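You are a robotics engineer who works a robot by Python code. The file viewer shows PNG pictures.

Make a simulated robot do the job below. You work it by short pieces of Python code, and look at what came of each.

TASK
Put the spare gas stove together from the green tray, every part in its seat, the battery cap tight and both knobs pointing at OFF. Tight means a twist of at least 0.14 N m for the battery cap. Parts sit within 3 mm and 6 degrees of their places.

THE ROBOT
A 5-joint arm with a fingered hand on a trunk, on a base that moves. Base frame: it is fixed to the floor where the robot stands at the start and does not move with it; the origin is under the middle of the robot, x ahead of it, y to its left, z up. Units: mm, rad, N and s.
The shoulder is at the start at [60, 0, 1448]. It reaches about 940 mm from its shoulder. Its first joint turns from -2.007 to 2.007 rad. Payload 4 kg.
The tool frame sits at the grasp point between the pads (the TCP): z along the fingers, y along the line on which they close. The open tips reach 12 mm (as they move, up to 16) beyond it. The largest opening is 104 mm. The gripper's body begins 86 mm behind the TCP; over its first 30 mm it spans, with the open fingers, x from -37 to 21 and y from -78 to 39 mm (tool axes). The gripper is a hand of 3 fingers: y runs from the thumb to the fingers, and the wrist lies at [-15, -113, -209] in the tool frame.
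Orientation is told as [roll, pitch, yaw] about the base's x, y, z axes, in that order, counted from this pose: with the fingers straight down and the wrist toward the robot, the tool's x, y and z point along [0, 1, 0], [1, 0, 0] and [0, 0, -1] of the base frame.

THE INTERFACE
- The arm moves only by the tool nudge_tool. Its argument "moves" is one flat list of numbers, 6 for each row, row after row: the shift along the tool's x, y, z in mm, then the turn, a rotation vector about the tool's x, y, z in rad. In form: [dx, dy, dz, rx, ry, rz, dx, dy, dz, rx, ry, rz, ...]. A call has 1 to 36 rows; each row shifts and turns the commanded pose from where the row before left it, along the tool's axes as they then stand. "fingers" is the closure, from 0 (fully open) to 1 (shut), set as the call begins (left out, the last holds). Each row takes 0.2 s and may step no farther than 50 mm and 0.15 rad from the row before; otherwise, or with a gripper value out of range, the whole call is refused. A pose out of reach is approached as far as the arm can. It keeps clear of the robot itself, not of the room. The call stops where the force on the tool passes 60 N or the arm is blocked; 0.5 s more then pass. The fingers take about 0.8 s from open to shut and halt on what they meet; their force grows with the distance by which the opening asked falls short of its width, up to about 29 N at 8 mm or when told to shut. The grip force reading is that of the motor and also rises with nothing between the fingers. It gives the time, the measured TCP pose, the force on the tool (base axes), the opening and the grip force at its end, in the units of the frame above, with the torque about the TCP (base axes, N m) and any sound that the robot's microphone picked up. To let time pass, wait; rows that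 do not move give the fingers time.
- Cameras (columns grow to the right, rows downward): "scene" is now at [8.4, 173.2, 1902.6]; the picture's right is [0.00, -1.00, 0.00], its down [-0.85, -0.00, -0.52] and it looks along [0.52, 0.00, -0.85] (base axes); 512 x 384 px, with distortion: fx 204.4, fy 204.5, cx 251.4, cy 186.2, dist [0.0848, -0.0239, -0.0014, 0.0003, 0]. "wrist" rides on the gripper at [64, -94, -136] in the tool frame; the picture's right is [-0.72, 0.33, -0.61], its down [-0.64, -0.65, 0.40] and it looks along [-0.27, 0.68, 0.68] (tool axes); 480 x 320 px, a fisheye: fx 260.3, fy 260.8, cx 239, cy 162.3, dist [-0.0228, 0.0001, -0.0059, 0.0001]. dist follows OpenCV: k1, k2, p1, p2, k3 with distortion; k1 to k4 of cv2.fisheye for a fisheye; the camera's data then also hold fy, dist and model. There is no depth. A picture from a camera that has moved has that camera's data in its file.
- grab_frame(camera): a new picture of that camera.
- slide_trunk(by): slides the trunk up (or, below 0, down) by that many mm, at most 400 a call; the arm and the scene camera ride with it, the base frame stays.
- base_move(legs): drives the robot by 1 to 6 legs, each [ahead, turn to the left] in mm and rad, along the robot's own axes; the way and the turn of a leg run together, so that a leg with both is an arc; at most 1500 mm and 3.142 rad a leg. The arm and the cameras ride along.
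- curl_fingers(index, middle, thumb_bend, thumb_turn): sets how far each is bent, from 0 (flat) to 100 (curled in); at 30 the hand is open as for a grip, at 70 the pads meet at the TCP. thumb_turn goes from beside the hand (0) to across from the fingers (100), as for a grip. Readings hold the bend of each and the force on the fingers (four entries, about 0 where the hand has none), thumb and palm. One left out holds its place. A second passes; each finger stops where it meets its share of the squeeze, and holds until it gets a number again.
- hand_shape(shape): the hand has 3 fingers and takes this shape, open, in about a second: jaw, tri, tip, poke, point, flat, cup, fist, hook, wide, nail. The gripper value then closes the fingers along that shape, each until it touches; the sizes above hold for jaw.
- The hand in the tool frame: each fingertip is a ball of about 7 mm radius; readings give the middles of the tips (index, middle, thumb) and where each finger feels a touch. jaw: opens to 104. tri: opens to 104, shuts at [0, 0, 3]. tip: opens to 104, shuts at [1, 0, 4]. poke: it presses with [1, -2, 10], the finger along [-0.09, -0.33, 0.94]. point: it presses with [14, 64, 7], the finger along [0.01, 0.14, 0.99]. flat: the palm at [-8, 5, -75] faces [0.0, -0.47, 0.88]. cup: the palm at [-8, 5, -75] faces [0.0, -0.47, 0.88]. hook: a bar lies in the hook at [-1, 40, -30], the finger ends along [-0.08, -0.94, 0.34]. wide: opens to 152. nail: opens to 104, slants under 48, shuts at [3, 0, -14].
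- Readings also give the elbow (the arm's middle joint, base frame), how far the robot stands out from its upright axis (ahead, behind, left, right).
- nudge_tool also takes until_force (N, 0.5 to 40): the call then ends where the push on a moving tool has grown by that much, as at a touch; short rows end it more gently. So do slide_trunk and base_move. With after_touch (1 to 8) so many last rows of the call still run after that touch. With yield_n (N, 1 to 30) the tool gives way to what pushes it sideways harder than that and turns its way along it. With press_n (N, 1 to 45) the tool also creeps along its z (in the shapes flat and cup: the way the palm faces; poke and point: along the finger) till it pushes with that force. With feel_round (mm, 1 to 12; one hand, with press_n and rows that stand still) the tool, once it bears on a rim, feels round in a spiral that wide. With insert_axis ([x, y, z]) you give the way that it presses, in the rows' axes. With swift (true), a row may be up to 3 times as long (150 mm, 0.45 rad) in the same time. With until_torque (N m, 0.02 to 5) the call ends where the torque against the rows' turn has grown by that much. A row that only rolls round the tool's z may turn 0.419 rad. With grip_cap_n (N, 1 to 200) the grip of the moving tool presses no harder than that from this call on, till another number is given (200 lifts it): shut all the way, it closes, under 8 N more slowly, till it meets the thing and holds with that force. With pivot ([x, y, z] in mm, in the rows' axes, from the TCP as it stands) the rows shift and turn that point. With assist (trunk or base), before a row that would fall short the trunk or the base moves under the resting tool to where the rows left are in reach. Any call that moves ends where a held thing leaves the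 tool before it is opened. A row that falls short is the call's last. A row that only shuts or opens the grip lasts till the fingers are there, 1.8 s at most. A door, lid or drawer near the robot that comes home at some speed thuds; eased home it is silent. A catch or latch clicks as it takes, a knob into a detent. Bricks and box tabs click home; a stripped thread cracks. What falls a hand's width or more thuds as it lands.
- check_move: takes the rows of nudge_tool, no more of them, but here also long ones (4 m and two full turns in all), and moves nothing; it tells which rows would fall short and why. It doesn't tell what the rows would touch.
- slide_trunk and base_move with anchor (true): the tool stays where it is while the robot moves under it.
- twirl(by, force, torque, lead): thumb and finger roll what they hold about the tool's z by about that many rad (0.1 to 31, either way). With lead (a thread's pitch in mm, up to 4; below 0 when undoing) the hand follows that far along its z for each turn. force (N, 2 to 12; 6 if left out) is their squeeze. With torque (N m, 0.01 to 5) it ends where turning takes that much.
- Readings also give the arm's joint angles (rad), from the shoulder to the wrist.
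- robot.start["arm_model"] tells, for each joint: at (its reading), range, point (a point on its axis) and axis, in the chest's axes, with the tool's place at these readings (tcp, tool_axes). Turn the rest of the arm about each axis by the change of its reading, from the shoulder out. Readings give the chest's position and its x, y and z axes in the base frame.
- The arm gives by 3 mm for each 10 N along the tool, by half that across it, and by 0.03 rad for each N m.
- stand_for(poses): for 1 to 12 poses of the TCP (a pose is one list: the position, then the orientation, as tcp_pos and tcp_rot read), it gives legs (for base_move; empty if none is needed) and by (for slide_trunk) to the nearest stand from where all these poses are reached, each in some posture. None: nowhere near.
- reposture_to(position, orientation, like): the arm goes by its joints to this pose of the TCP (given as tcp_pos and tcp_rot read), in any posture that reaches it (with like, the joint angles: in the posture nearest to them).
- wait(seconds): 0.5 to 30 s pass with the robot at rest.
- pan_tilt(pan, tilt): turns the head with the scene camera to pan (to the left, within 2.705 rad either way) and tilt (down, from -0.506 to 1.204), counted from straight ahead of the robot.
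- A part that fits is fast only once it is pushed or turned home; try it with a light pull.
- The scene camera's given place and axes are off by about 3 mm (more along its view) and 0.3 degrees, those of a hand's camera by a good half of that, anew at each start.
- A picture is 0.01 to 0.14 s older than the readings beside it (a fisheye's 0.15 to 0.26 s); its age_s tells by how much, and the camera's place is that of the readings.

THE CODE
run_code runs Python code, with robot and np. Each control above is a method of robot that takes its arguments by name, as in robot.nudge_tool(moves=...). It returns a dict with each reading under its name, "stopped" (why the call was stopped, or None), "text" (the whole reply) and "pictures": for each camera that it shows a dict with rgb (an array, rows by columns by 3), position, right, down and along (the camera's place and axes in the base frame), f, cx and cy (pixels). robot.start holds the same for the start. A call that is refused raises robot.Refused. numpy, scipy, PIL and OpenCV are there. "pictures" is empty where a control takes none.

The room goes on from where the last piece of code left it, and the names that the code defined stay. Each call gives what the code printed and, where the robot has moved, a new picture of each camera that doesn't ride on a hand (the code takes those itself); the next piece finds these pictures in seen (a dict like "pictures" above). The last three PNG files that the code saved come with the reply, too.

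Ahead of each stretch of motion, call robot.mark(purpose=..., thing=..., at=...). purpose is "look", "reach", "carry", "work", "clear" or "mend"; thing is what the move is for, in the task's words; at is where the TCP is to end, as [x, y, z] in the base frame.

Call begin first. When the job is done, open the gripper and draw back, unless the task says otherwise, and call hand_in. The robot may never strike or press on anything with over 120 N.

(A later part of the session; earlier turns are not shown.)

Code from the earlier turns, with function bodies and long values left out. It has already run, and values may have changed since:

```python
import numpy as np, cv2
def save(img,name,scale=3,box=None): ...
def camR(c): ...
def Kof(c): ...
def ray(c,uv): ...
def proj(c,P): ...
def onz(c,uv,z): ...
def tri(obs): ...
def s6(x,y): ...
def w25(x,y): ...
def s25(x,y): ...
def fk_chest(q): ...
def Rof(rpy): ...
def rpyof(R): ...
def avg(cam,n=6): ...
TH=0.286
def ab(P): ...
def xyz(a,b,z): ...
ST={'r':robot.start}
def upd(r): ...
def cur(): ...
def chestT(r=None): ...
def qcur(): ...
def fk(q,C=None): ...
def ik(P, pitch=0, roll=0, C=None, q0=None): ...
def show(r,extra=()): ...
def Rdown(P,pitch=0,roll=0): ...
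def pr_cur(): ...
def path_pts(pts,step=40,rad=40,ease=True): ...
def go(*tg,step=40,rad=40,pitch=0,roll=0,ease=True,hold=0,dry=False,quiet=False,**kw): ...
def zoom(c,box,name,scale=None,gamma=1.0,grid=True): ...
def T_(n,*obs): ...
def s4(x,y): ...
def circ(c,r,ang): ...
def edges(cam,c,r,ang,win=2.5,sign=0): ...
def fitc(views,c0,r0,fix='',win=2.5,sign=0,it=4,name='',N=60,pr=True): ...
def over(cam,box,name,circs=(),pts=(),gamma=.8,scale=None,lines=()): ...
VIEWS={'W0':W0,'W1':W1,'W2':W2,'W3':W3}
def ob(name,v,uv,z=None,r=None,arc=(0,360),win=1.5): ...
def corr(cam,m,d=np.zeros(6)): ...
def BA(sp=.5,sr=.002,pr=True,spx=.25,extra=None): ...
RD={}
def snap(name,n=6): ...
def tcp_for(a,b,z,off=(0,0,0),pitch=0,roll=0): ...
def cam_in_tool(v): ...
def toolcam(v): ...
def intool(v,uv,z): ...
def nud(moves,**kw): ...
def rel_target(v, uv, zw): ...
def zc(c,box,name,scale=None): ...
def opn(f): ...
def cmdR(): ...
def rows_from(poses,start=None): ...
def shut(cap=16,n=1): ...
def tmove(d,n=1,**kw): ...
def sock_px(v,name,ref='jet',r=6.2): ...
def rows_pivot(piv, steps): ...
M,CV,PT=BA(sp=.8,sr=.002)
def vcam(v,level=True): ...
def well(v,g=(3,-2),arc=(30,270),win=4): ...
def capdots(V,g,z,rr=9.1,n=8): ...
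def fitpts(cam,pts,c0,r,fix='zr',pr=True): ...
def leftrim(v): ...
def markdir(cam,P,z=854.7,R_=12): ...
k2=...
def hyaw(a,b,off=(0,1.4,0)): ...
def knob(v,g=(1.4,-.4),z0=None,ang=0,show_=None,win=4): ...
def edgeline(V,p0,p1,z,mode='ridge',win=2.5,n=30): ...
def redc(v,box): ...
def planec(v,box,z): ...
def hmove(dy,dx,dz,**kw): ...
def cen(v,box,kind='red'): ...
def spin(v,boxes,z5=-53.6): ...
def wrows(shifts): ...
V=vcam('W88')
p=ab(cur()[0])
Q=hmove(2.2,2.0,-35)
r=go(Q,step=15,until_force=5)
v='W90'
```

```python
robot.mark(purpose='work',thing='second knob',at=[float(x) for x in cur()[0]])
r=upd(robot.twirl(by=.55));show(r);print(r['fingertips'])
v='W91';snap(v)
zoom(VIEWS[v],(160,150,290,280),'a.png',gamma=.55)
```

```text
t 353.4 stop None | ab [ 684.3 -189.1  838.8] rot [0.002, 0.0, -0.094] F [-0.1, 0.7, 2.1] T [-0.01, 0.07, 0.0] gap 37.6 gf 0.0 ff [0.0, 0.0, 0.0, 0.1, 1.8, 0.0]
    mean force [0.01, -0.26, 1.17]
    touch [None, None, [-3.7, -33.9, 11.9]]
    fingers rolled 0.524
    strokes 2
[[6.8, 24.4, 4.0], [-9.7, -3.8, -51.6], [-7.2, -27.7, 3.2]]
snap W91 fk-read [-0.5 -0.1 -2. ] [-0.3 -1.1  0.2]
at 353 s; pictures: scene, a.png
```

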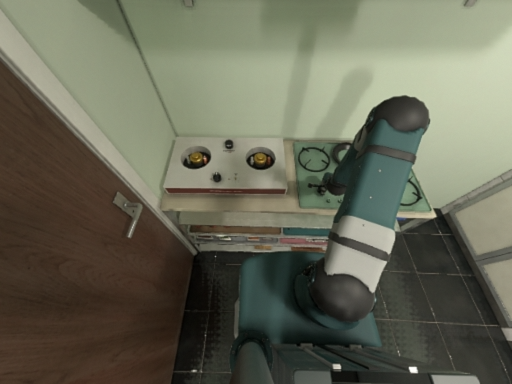

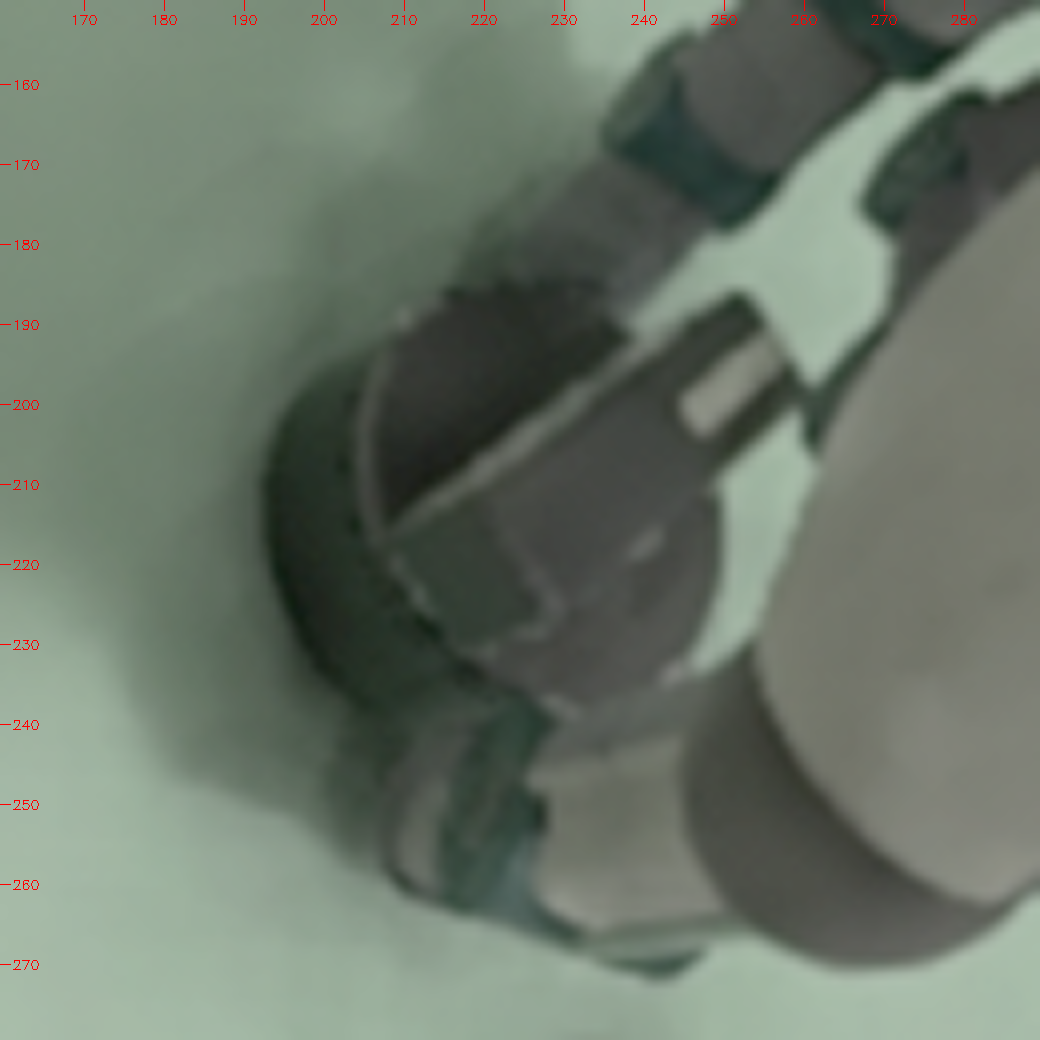

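```python
V=vcam('W91')
edgeline(V,(220,207.5),(238,194),17)
edgeline(V,(250,208),(258,201),17,'edge')
robot.mark(purpose='reach',thing='second knob',at=[float(x) for x in cur()[0]])
r=shut(24,3)
v='W92';snap(v)
zoom(VIEWS[v],(160,150,290,280),'a.png',gamma=.55)
```

```text
edge -22.4 at [-5.  10.1] rms 0.09
edge -22.1 at [ 5.2 -7. ] rms 0.04
t 354.5 stop None | ab [ 684.5 -189.2  838.4] rot [0.002, -0.002, -0.094] F [0.0, -0.7, 0.6] T [0.0, 0.01, 0.01] gap 31.4 gf 10.6 ff [14.6, 0.0, 0.1, 0.0, 13.9, 0.0]
    mean force [-0.21, -0.1, 1.61]
    touch [[2.6, 20.6, 3.9], None, [2.6, -15.7, 2.9]]
    joints allow a turn about the tool's z of [0.0, 0.0]
   tips [[0.4, 22.9, 3.1], [-8.9, -4.4, -52.4], [-0.1, -20.9, 3.1]]
snap W92 fk-read [-0.6 -0.1 -2.1] [-0.2 -1.1  0.2]
at 354 s; pictures: scene, a.png
```

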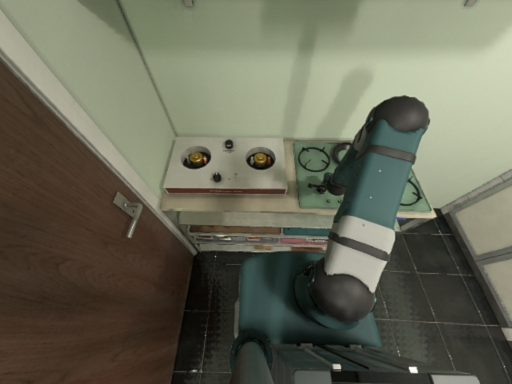

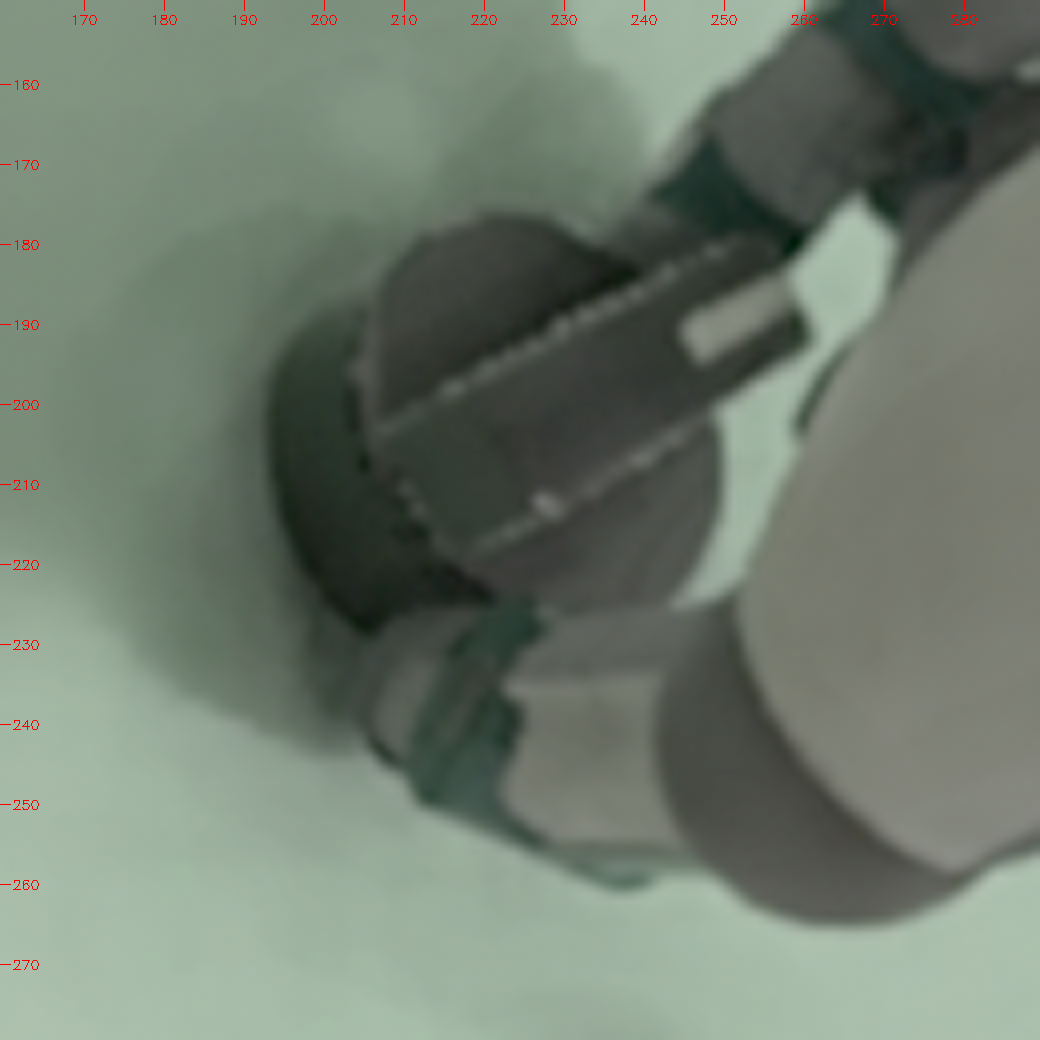

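```python
V=vcam('W92')
edgeline(V,(222,194.5),(248,181.3),17)
edgeline(V,(230,212),(247,202.5),17)
edgeline(V,(250,200.5),(259,194.5),17,'edge')
for z in (-13,-14.3):f=fitc([(V,70,185)],(5,3,z),19,fix='zr',win=4,sign=1,name='knob foot')
```

```text
edge -28.5 at [6.3 9.9] rms 0.09
edge -29.2 at [-4.4  2.9] rms 0.09
edge -28.0 at [10.1 -4.8] rms 0.06
knob foot [  4.53   4.08 -13.    19.  ] n 59 mad 0.15
knob foot [  5.3    3.73 -14.3   19.  ] n 60 mad 0.13
at 354 s; pictures: none, as the robot has not moved
```

```python
RO=-.03
robot.mark(purpose='carry',thing='second knob',at=[float(x) for x in tcp_for(703,228,894,(3.8,4.8,14),0,RO)])
r=go(hmove(0,0,20),step=8);print(r['fingertips'])
v='W93';snap(v);V=vcam(v)
f=fitc([(V,70,185)],(4.5,4,-13.5),19,fix='zr',win=4,sign=1,name='knob foot')
ok=r['finger_forces'][0]>8 and abs(f[1])<5.5 if 'finger_forces' in r else None
print(ok,[k for k in r])
zoom(VIEWS[v],(160,150,290,280),'a.png',gamma=.55)
```

```text
t 355.9 stop None | ab [ 683.8 -190.   854.8] rot [0.002, -0.002, -0.094] F [0.0, -0.1, -0.5] T [-0.02, -0.04, -0.01] gap 31.4 gf 10.9 ff [9.8, 0.0, 0.1, 0.1, 9.5, 0.0]
    touch [[0.6, 18.4, 4.5], None, [1.1, -16.3, 2.6]]
    joints allow a turn about the tool's z of [0.0, 0.0]
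   err [-0.5 -1.  -3.6]
[[-0.2, 24.3, 3.4], [-8.8, -2.4, -58.5], [-0.1, -20.9, 3.1]]
snap W93 fk-read [0.3 0.8 1.4] [-0.3 -2.   0.2]
knob foot [  4.34   3.89 -13.5   19.  ] n 60 mad 0.17
None ['stopped', 'text', 'time', 'tcp_pos', 'tcp_rot', 'contact_force', 'wrist_torque', 'finger_gap', 'grasp_force', 'shape', 'bend', 'finger forces', 'fingertips', 'touch', 'joint angles', 'elbow', "joints allow a turn about the tool's z of", 'trunk travel left (down, up)', 'robot x, y, heading', 'stands out', 'chest position', 'chest axes', 'head pan, tilt', 'pictures']
at 356 s; pictures: scene, a.png
```

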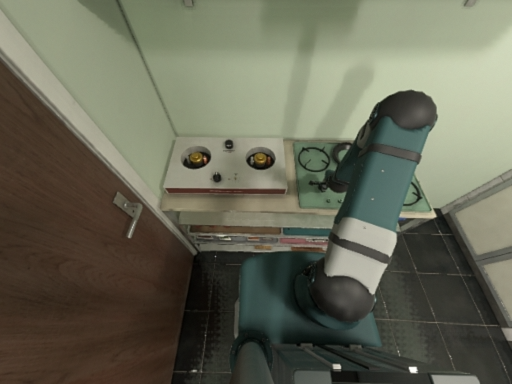

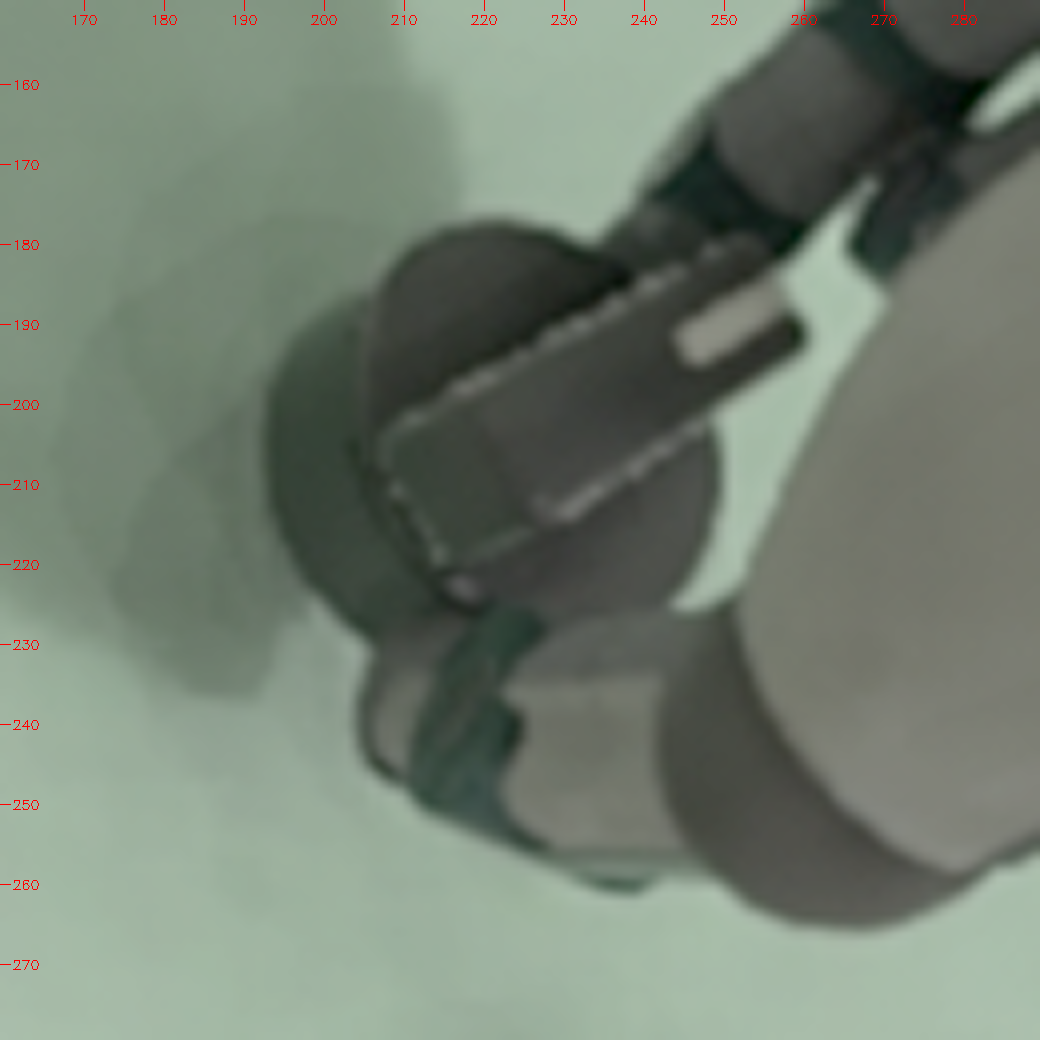

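```python
RO=-.03
p=ab(cur()[0])
Q=tcp_for(702.5,227,932,(3.8,4.3,13.5),0,RO)
r=go(xyz(p[0],p[1],900),xyz(686,-70,955),xyz(696,160,958),Q,roll=RO)
print(r['fingertips'])
v='W94';snap(v);save(VIEWS[v]['rgb'],'b.png',2)
zoom(VIEWS[v],(150,160,280,270),'a.png')
```

```text
t 359.1 stop None | ab [699.7 221.1 947.9] rot [-0.015, 0.003, 0.751] F [0.9, 0.2, 0.0] T [0.0, -0.01, -0.01] gap 31.1 gf 11.0 ff [9.4, 0.0, 0.0, 0.0, 9.3, 0.0]
    touch [[1.6, 18.8, 3.9], None, [3.1, -16.3, 2.8]]
    joints allow a turn about the tool's z of [0.0, 0.0]
   err [-0.3 -0.9  2.3]
[[-0.2, 23.2, 4.1], [-9.3, -1.6, -60.3], [1.6, -20.4, 2.3]]
snap W94 fk-read [ 0.2  1.  -1.1] [-0.4  1.2 -1.3]
at 359 s; pictures: scene, b.png, a.png
```

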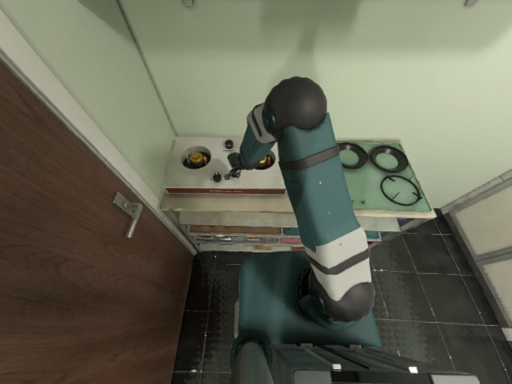

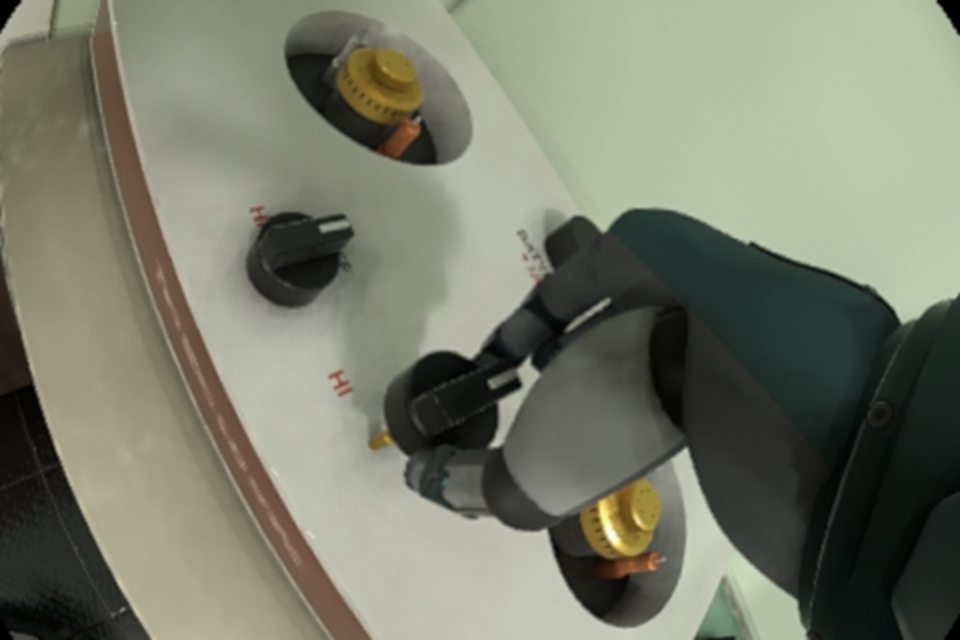

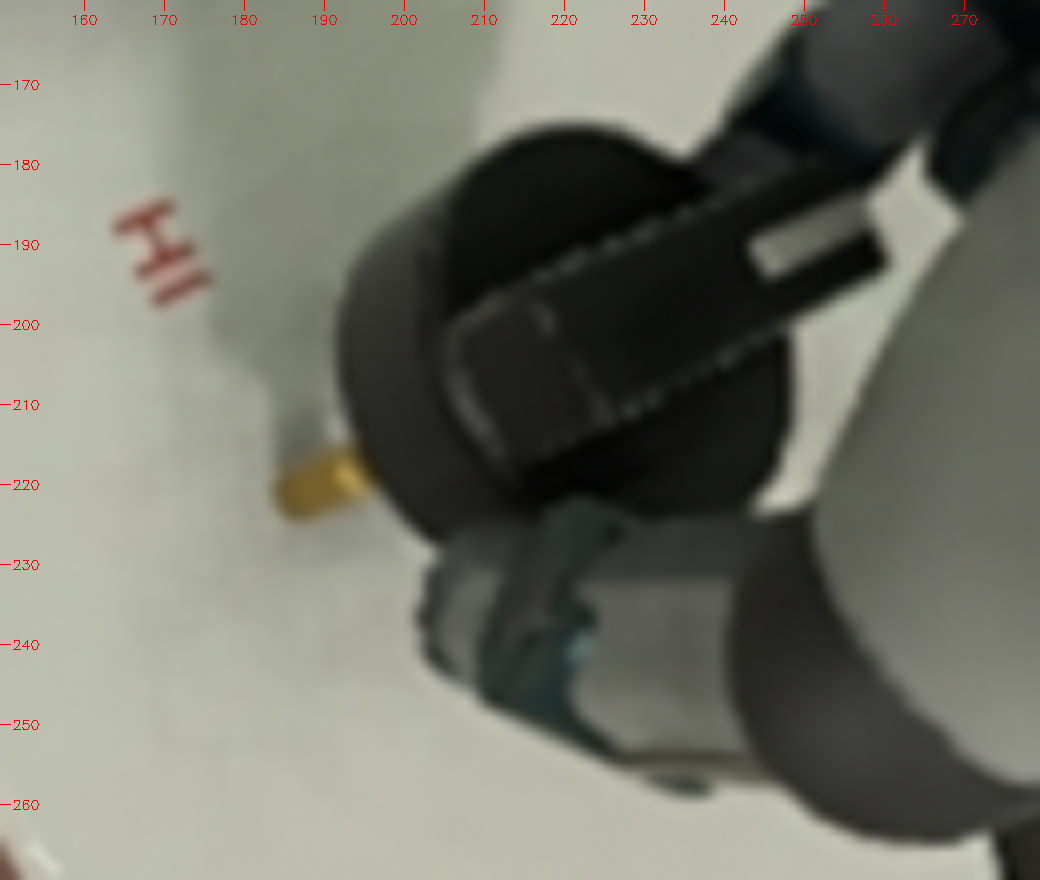

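```python
v='W94';Vt=vcam(v,False);V=vcam(v);zt=RD[v]['tcp_pos'][2]
edgeline(Vt,(220,193),(244,182.3),17)
edgeline(Vt,(228,210.5),(246,201.3),17)
edgeline(Vt,(249,200),(259,194.5),17,'edge')
f=fitc([(V,70,185)],(5,5,-14),19,fix='zr',win=4,sign=1,name='knob foot level')
yw=RD[v]['tcp_rot'][2]-TH;print('yaw',np.degrees(yw))
d=np.array([832.5-699.7,426.6-221]);c_,s_=np.cos(yw),np.sin(yw);g=(c_*d[0]+s_*d[1],-s_*d[0]+c_*d[1])
w=fitc([(V,0,360)],(g[0],g[1],892.6-zt),75.07,fix='r',win=5,name='rim',N=120,it=5);print('z read',892.6-zt)
for z in (892.6-zt,w[2]):
    b=ab(onz(V,np.array([[186.8,221.]]),z))[0];h=ab(onz(V,cen(v,(160,181,180,201))[None],z))[0];print(b,h,h-b)
# left knob
d=np.array([702.5-699.7,312-221]);g=(c_*d[0]+s_*d[1],-s_*d[0]+c_*d[1])
zs=w[2]
kl=fitc([(V,110,280)],(g[0],g[1],zs+1.5),19,fix='zr',win=5,sign=1,name='left knob foot')
print('left knob - spindle', (kl[:2]-b[:2]),np.linalg.norm(kl[:2]-b[:2]),np.degrees(np.arctan2(*(kl[:2]-b[:2])[::-1]))-90)
over(V,(115,90,190,165),'a.png',[kl,(kl[0],kl[1],kl[2]+15.3,19)],[(kl[0],kl[1],kl[2]+31.7)],gamma=.6,lines=[((kl[0],kl[1],kl[2]+31.7),(kl[0]+20*np.cos(-yw-.008),kl[1]+20*np.sin(-yw-.008),kl[2]+31.7))])
zoom(VIEWS[v],(245,100,300,160),'b.png')
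```

```text
edge -30.7 at [ 4.5 12.3] rms 0.2
edge -30.4 at [-4.   4.1] rms 0.09
edge -30.6 at [10.2 -4.5] rms 0.04
knob foot level [  5.19   4.73 -14.    19.  ] n 60 mad 0.12
yaw 26.642537473583282
rim [212.84 127.24 -56.    75.07] n 117 mad 0.17
z read -55.299999999999955
[  3.79   5.12 -55.3 ] [ 16.361  31.218 -55.3  ] [12.571 26.098  0.   ]
[  4.149   4.898 -56.004] [ 16.767  31.092 -56.004] [12.618 26.194  0.   ]
left knob foot [ 42.68  80.68 -54.5   19.  ] n 60 mad 0.12
left knob - spindle [38.527 75.78 ] 85.01162126203153 -26.949127794528096
at 359 s; pictures: a.png, b.png
```

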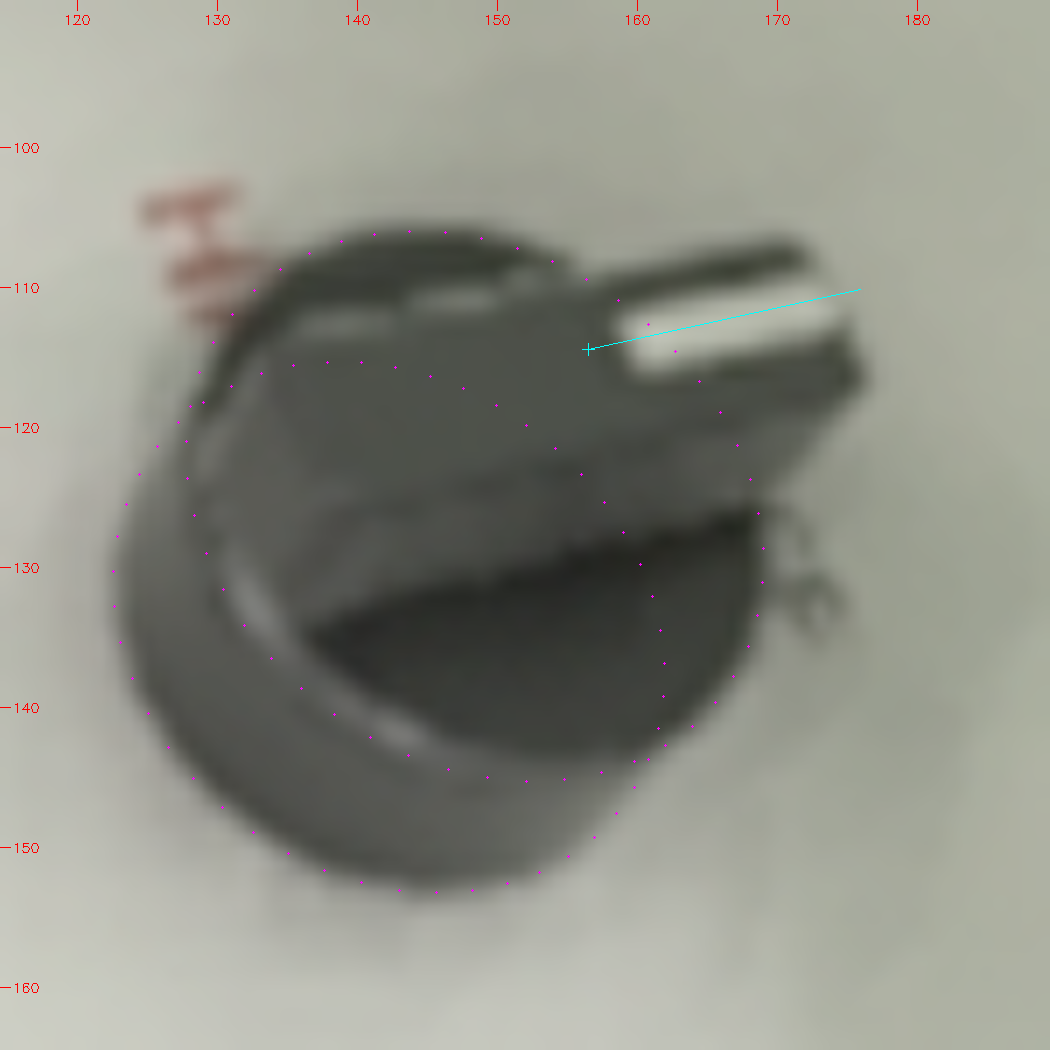

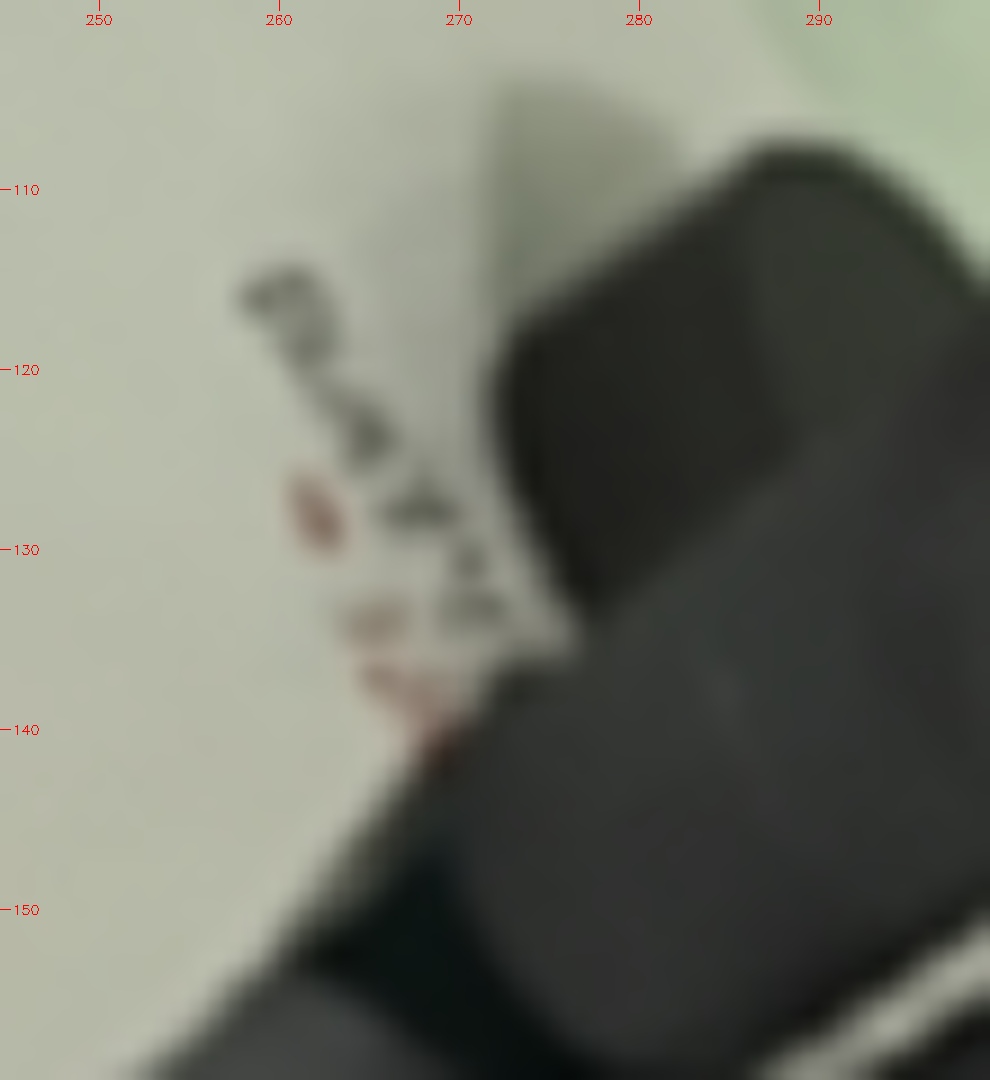

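```python
RO=-.05
V4=vcam('W94');zs4=-55.7
b4=ab(onz(V4,np.array([[186.8,221.]]),zs4))[0];h4=ab(onz(V4,cen('W94',(160,181,180,201))[None],zs4))[0];kl4=kl.copy()
r=go(hmove(-1.3,.4,-22.5),roll=RO,step=12);print(r['fingertips'])
v='W95';snap(v);V=vcam(v);zt=RD[v]['tcp_pos'][2]
f=fitc([(V,70,185)],(5,5,-14.3),19,fix='zr',win=3,sign=1,name='knob foot level')
save(VIEWS[v]['rgb'],'b.png',2);zoom(VIEWS[v],(150,160,280,270),'a.png')
```

```text
t 360.1 stop None | ab [698.7 221.6 924.4] rot [-0.03, 0.003, 0.773] F [0.2, -0.2, -0.1] T [-0.01, -0.04, -0.03] gap 31.5 gf 10.9 ff [9.1, 0.0, 0.1, 0.0, 8.8, 0.0]
    touch [[1.2, 19.3, 4.0], None, [2.0, -16.0, 2.8]]
    joints allow a turn about the tool's z of [0.0, 0.0]
   err [ 0.1  0.8 -1. ]
[[-0.2, 23.2, 4.1], [-8.6, -2.1, -59.0], [0.1, -20.4, 3.0]]
snap W95 fk-read [-0.2  1.2 -0.4] [-0.1  0.9  0.7]
knob foot level [  5.     4.33 -14.3   19.  ] n 60 mad 0.23
at 360 s; pictures: scene, b.png, a.png
```

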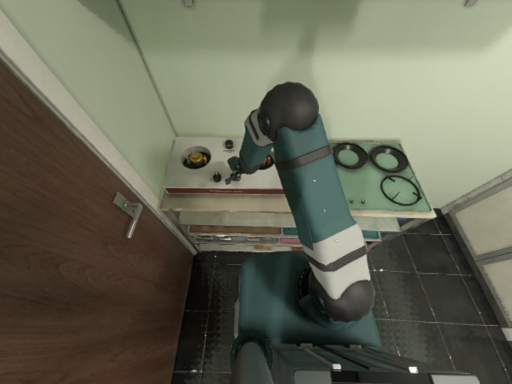

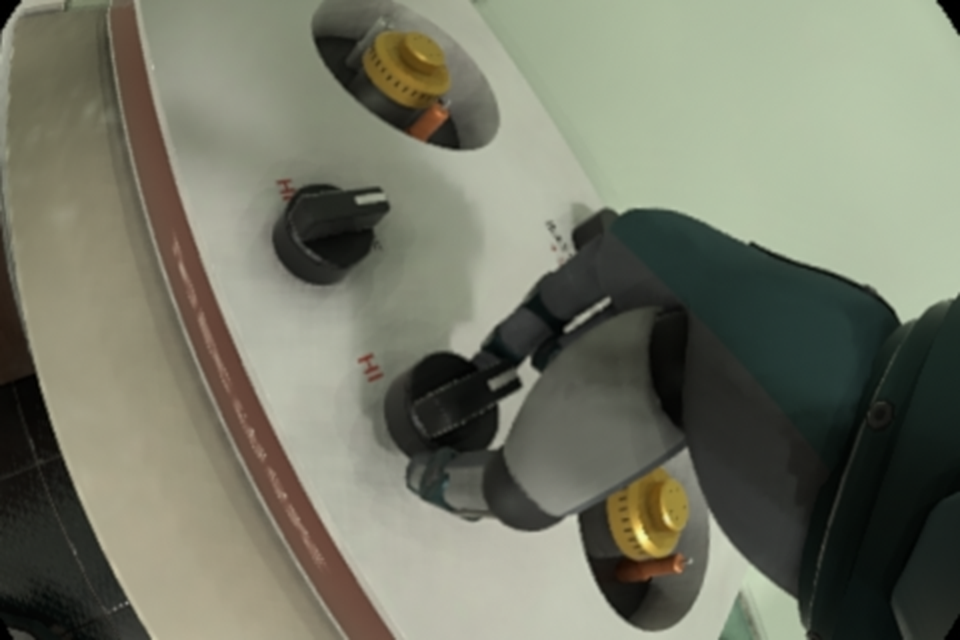

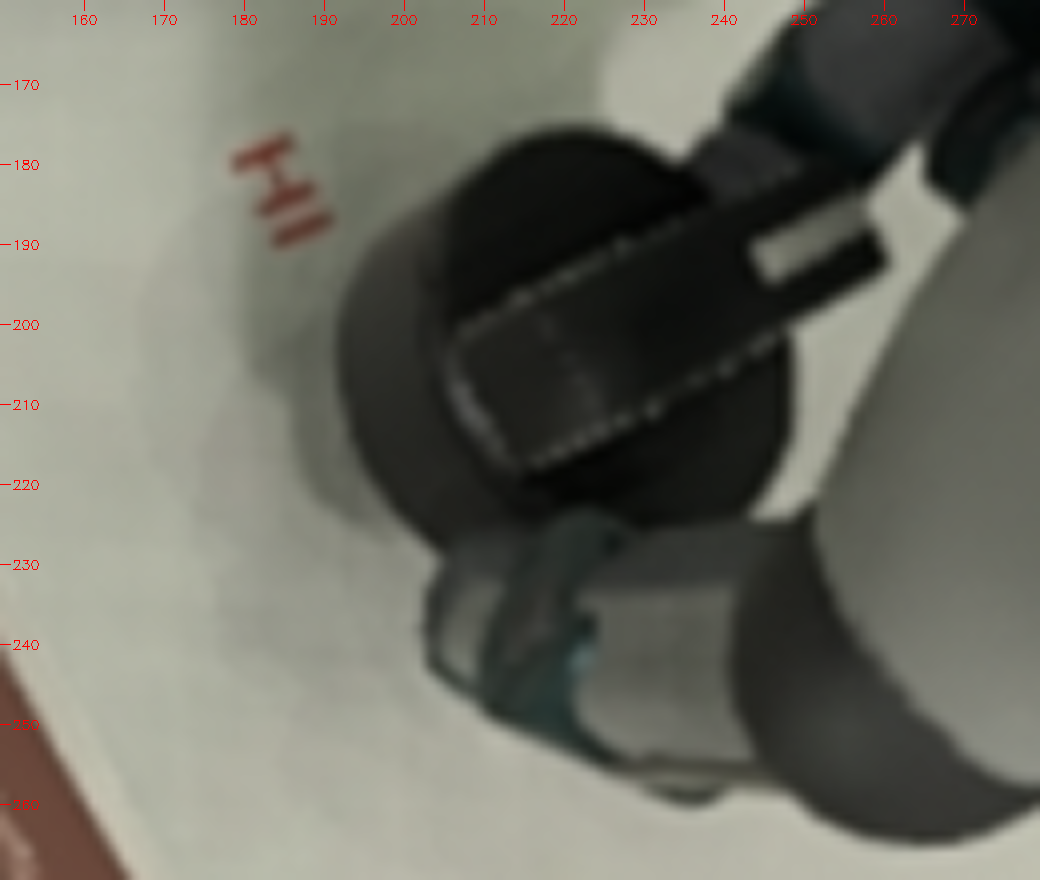

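```python
v='W95';V=vcam(v);zt=RD[v]['tcp_pos'][2];dyw=RD[v]['tcp_rot'][2]-RD['W94']['tcp_rot'][2]
R2=np.array([[np.cos(dyw),np.sin(dyw)],[-np.sin(dyw),np.cos(dyw)]])
g=R2@(w[:2]-b4[:2])+[5,4]
w5=fitc([(V,120,360)],(g[0],g[1],892.6-zt),75.07,fix='r',win=5,name='rim',N=120,it=5);print('z read',892.6-zt)
for z in (892.6-zt,w5[2],-33,-35):
    h=ab(onz(V,cen(v,(175,173,193,193))[None],z))[0]
    g=R2@(kl4[:2]-b4[:2])+[5,4]
    k_=fitc([(V,110,280)],(g[0],g[1],z+1.5),19,fix='zr',win=5,sign=1,pr=False)
    print(round(z,1),'by HI',(h[:2]-R2@(h4-b4)[:2]).round(2),'by knob',(k_[:2]-R2@(kl4[:2]-b4[:2])).round(2))
Vt=vcam(v,False);edgeline(Vt,(228,211.3),(246,202),17);edgeline(Vt,(249,200.5),(259,195),17,'edge');print(np.degrees(RD[v]['tcp_rot'][2]-TH))
```

```text
rim [217.44 119.62 -36.29  75.07] n 120 mad 0.18
z read -31.799999999999955
-31.8 by HI [3.37 2.54] by knob [2.97 1.7 ]
-36.3 by HI [6.34 1.49] by knob [6.05 1.9 ]
-33 by HI [4.16 2.26] by knob [3.78 1.77]
-35 by HI [5.49 1.79] by knob [5.16 1.85]
edge -30.2 at [-4.9  4.1] rms 0.13
edge -30.4 at [ 9.9 -4.5] rms 0.05
27.903044622871093
at 360 s; pictures: none, as the robot has not moved
```

```python
def sp2(v,box):
    V=vcam(v);zt=RD[v]['tcp_pos'][2];dyw=RD[v]['tcp_rot'][2]-RD['W94']['tcp_rot'][2]
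    R2=np.array([[np.cos(dyw),np.sin(dyw)],[-np.sin(dyw),np.cos(dyw)]]);g=R2@(w[:2]-b4[:2])+[5,4]
    w5=fitc([(V,120,360)],(g[0],g[1],892.6-zt-2),75.07,fix='r',win=5,name='rim',N=120,it=5);print('z read',892.6-zt)
    for z in (892.6-zt,w5[2],w5[2]+1.5):
        h=ab(onz(V,cen(v,box)[None],z))[0];g=R2@(kl4[:2]-b4[:2])+[5,4]
        k_=fitc([(V,110,280)],(g[0],g[1],z+1.5),19,fix='zr',win=5,sign=1,pr=False)
        print(round(z,1),'by HI',(h[:2]-R2@(h4-b4)[:2]).round(2),'by knob',(k_[:2]-R2@(kl4[:2]-b4[:2])).round(2))
    fitc([(V,70,185)],(5,5,-14.3),19,fix='zr',win=3,sign=1,name='knob foot level')
r=nud(wrows([(.2,-1.2,-1.5),(.2,-1.1,-1.5)]))
v='W96';snap(v);sp2(v,(175,167,194,191));zoom(VIEWS[v],(150,160,280,270),'a.png')
```

```text
t 360.8 stop None | ab [700.4 219.9 922.5] rot [-0.03, 0.003, 0.772] F [0.5, -0.4, -0.7] T [0.02, -0.01, 0.03] gap 31.4 gf 10.5 ff [8.8, 0.1, 0.0, 0.0, 8.7, 0.1]
    touch [[0.8, 18.9, 3.9], None, [1.3, -15.5, 2.9]]
    joints allow a turn about the tool's z of [0.0, 0.0]
snap W96 fk-read [-0.1  1.2 -0.6] [ 0.4 -1.5 -0.8]
rim [216.86 121.29 -30.92  75.07] n 120 mad 0.08
z read -29.899999999999977
-29.9 by HI [4.73 3.6 ] by knob [4.64 3.58]
-30.9 by HI [5.42 3.36] by knob [5.35 3.66]
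-29.4 by HI [4.4  3.71] by knob [4.29 3.55]
knob foot level [  4.48   3.5  -14.3   19.  ] n 60 mad 0.23
at 361 s; pictures: scene, a.png
```

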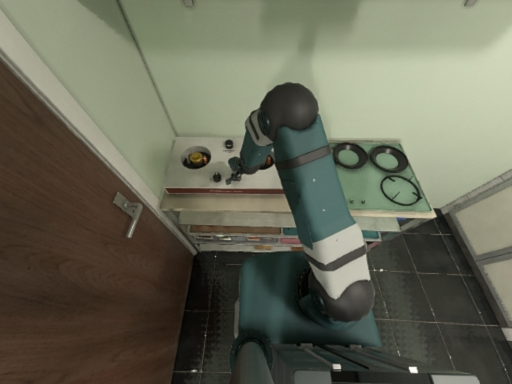

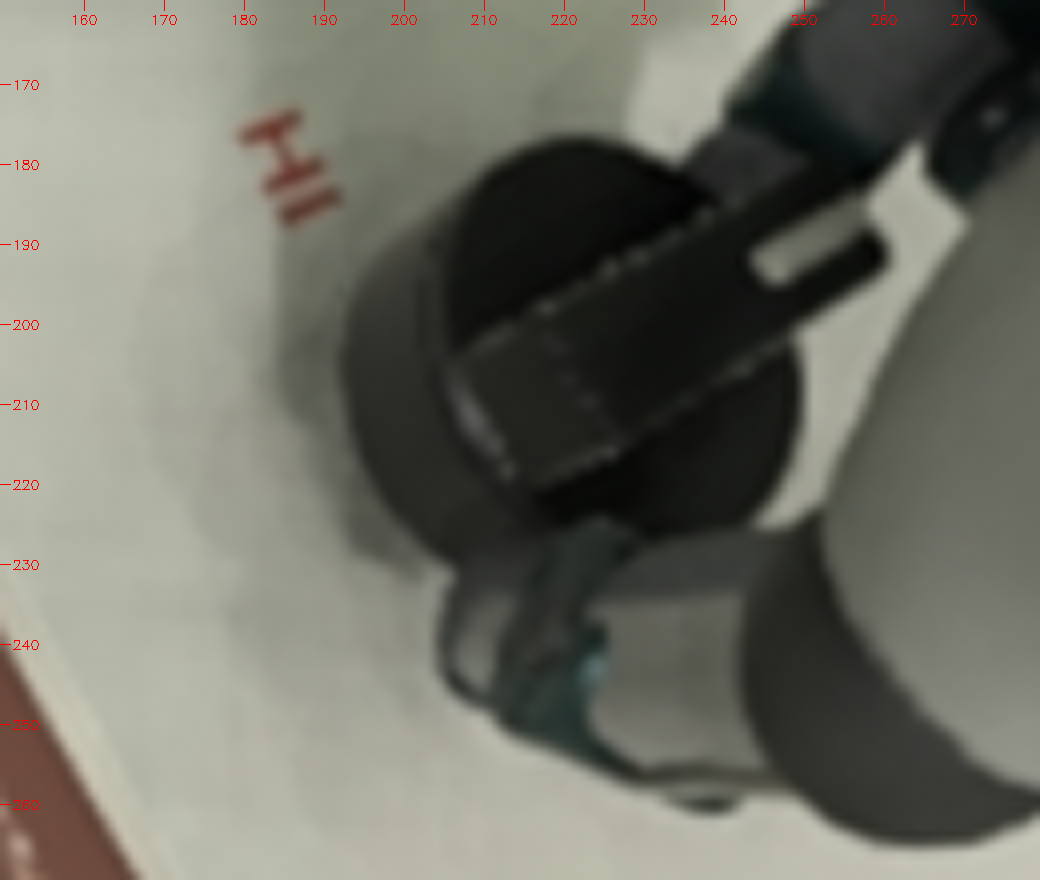

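```python
robot.mark(purpose='work',thing='second knob',at=[float(x) for x in hmove(0,0,-14)])
r=nud(wrows([(0,0,-1.6)]*10),until_force=5.5)
print(r['fingertips'])
v='W97';snap(v);sp2(v,(180,162,202,185));zoom(VIEWS[v],(150,160,280,270),'a.png')
```

```text
t 363.7 stop stopped in row 10: the force on the tool changed by as much as was asked; the commanded pose now lies on the row's line, as far along as the tool got | ab [701.  220.1 908.7] rot [-0.03, 0.001, 0.77] F [-0.5, -0.1, 3.0] T [0.04, -0.01, 0.06] gap 30.0 gf 20.6 ff [17.0, 0.0, 0.0, 0.1, 17.2, 0.0]
    touch [[0.8, 18.2, 4.0], None, [-0.3, -16.1, 3.2]]
    joints allow a turn about the tool's z of [0.0, 0.0]
    heard snap
    stopped in row 10 the force on the tool changed by as much as was asked; the commanded pose now lies on the row's line, as far along as the tool got
[[0.9, 21.3, 3.6], [-8.6, -2.7, -58.5], [-0.4, -21.3, 2.7]]
snap W97 fk-read [-0.7  0.8 -1.1] [-1.4  0.5  1.1]
rim [217.46 121.89 -17.28  75.07] n 113 mad 0.09
z read -16.100000000000023
-16.1 by HI [4.65 4.  ] by knob [4.83 4.06]
-17.3 by HI [5.53 3.7 ] by knob [5.75 4.16]
-15.8 by HI [4.41 4.08] by knob [4.58 4.04]
knob foot level [  4.21   4.   -14.3   19.  ] n 60 mad 0.09
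at 364 s; pictures: scene, a.png
```

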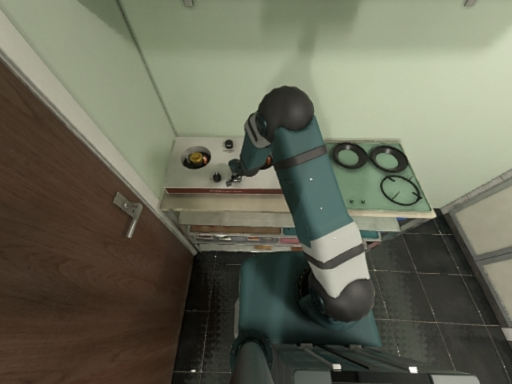

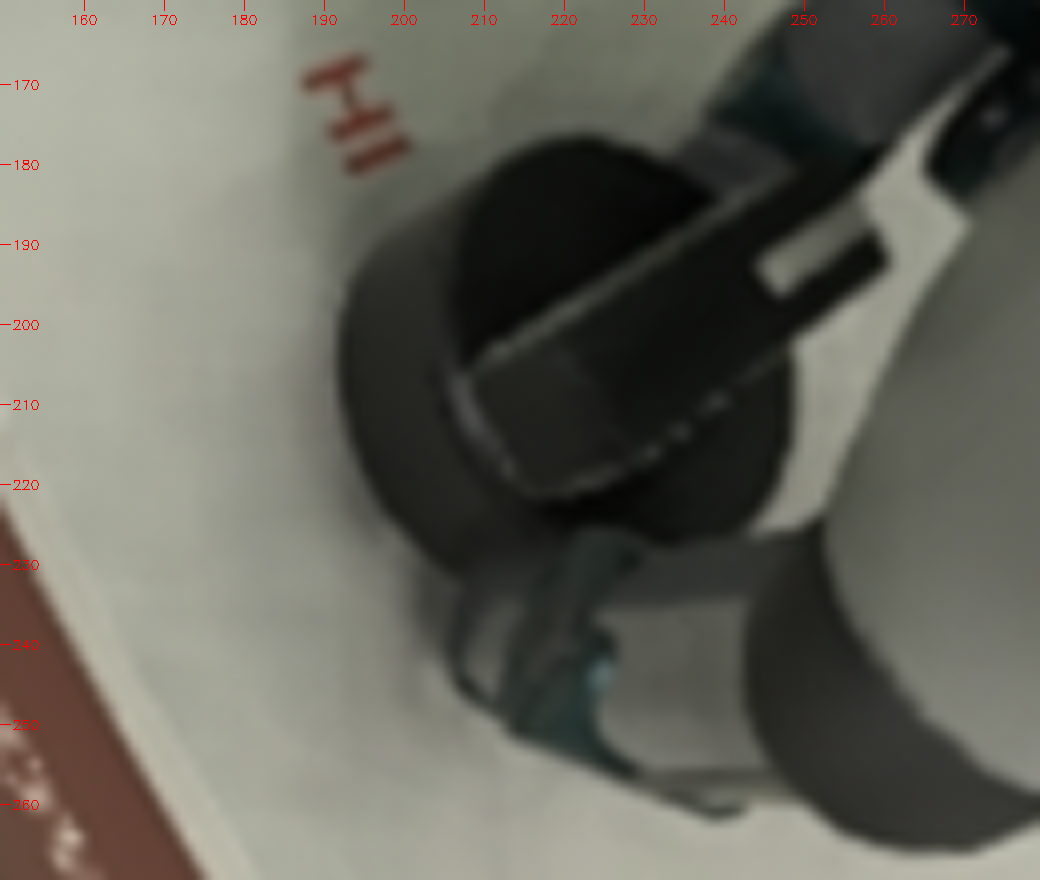

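```python
Vt=vcam('W97',False);edgeline(Vt,(220,199),(243,184),17);edgeline(Vt,(249,201.5),(259,195),17,'edge');print(np.degrees(RD['W97']['tcp_rot'][2]-TH))
S=avg('scene');zoom(S,(285,130,435,220),'a.png')
ims=[VIEWS[v]['rgb'] for v in ('W10','W18','W30','W57')]
save(np.vstack([np.hstack(ims[:2]),np.hstack(ims[2:])]),'b.png',1.5)
for v in VIEWS:
    if v in RD: print(v,ab(np.array(RD[v]['tcp_pos'])).round(0),end='; ')
print(PT.keys())
```

```text
edge -25.1 at [ 0.8 12.2] rms 0.06
edge -25.0 at [ 9.4 -4.9] rms 0.04
27.731157284331847
W4 [ 624. -211.  860.]; W5 [ 625. -211.  860.]; W6 [836. 155. 936.]; W7 [827. 149. 908.]; W8 [825. 152. 902.]; W9 [829. 151. 885.]; W10 [ 620. -315.  898.]; W11 [ 622. -316.  860.]; W12 [828.  67. 910.]; W13 [825.  67. 902.]; W14 [ 623. -262.  891.]; W15 [ 622. -260.  862.]; W16 [825. 469. 913.]; W17 [824. 468. 906.]; W18 [ 621. -370.  894.]; W19 [ 620. -368.  858.]; W20 [829. 385. 911.]; W21 [829. 392. 905.]; W22 [829. 390. 897.]; W23 [825. 390. 894.]; W24 [824. 386. 885.]; W25 [ 793. -160.  964.]; W26 [ 624. -158.  877.]; W27 [ 623. -161.  850.]; W28 [ 623. -161.  850.]; W29 [827. 107. 904.]; W30 [ 758. -443.  884.]; W31 [ 756. -444.  848.]; W32 [829. 426. 904.]; W33 [ 757. -122.  888.]; W34 [ 754. -123.  855.]; W35 [826. 106. 931.]; W36 [827. 109. 913.]; W37 [ 768. -396.  887.]; W38 [ 766. -393.  855.]; W39 [826. 427. 920.]; W40 [ 750. -296.  867.]; W41 [ 753. -295.  836.]; W42 [ 752. -294.  839.]; W43 [825. 110. 921.]; W44 [826. 113. 905.]; W45 [825. 112. 896.]; W46 [ 683. -281.  866.]; W47 [ 679. -278.  838.]; W48 [ 679. -278.  838.]; W49 [826. 429. 911.]; W50 [828. 429. 895.]; W51 [ 753. -177.  870.]; W52 [ 755. -176.  843.]; W53 [827. 107. 925.]; W54 [825. 110. 918.]; W55 [825. 109. 913.]; W56 [825. 109. 912.]; W57 [ 617. -422.  868.];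 W58 [ 617. -424.  843.]; W59 [828. 428. 928.]; W60 [827. 427. 922.]; W61 [827. 429. 913.]; W62 [827. 429. 912.]; W63 [ 611. -111.  897.]; W64 [ 613. -111.  869.]; W65 [726. 174. 975.]; W66 [901. 267. 960.]; W67 [902. 270. 952.]; W68 [904. 271. 917.]; W69 [904. 271. 917.]; W70 [ 674. -409.  878.]; W71 [ 675. -409.  843.]; W72 [904. 268. 945.]; W73 [904. 264. 931.]; W74 [905. 265. 922.]; W75 [906. 265. 922.]; W76 [905. 266. 917.]; W77 [905. 265. 915.]; W78 [905. 265. 915.]; W79 [ 683. -121.  877.]; W80 [ 685. -118.  837.]; W81 [ 685. -118.  837.]; W82 [ 685. -118.  837.]; W83 [ 685. -118.  837.]; W84 [698. 223. 951.]; W85 [700. 313. 945.]; W86 [699. 312. 924.]; W87 [699. 310. 920.]; W88 [700. 309. 909.]; W89 [ 681. -192.  873.]; W90 [ 684. -189.  839.]; W91 [ 684. -189.  839.]; W92 [ 685. -189.  838.]; W93 [ 684. -190.  855.]; W94 [700. 221. 948.]; W95 [699. 222. 924.]; W96 [700. 220. 922.]; W97 [701. 220. 909.]; dict_keys(['nub', 'tube', 'wpin1', 'wsock', 'jet', 'osock', 'opin1', 'opin2', 'cap', 'ycap2', 'grey1', 'k1mark', 'k2mark', 'ycap1', 'prong', 'elbow', 'wpin2', 'wsockL', 'jetL', 'osockL', 'ring1', 'ring2', 'grey2', 'tube2'])
at 364 s; pictures: a.png, b.png
```

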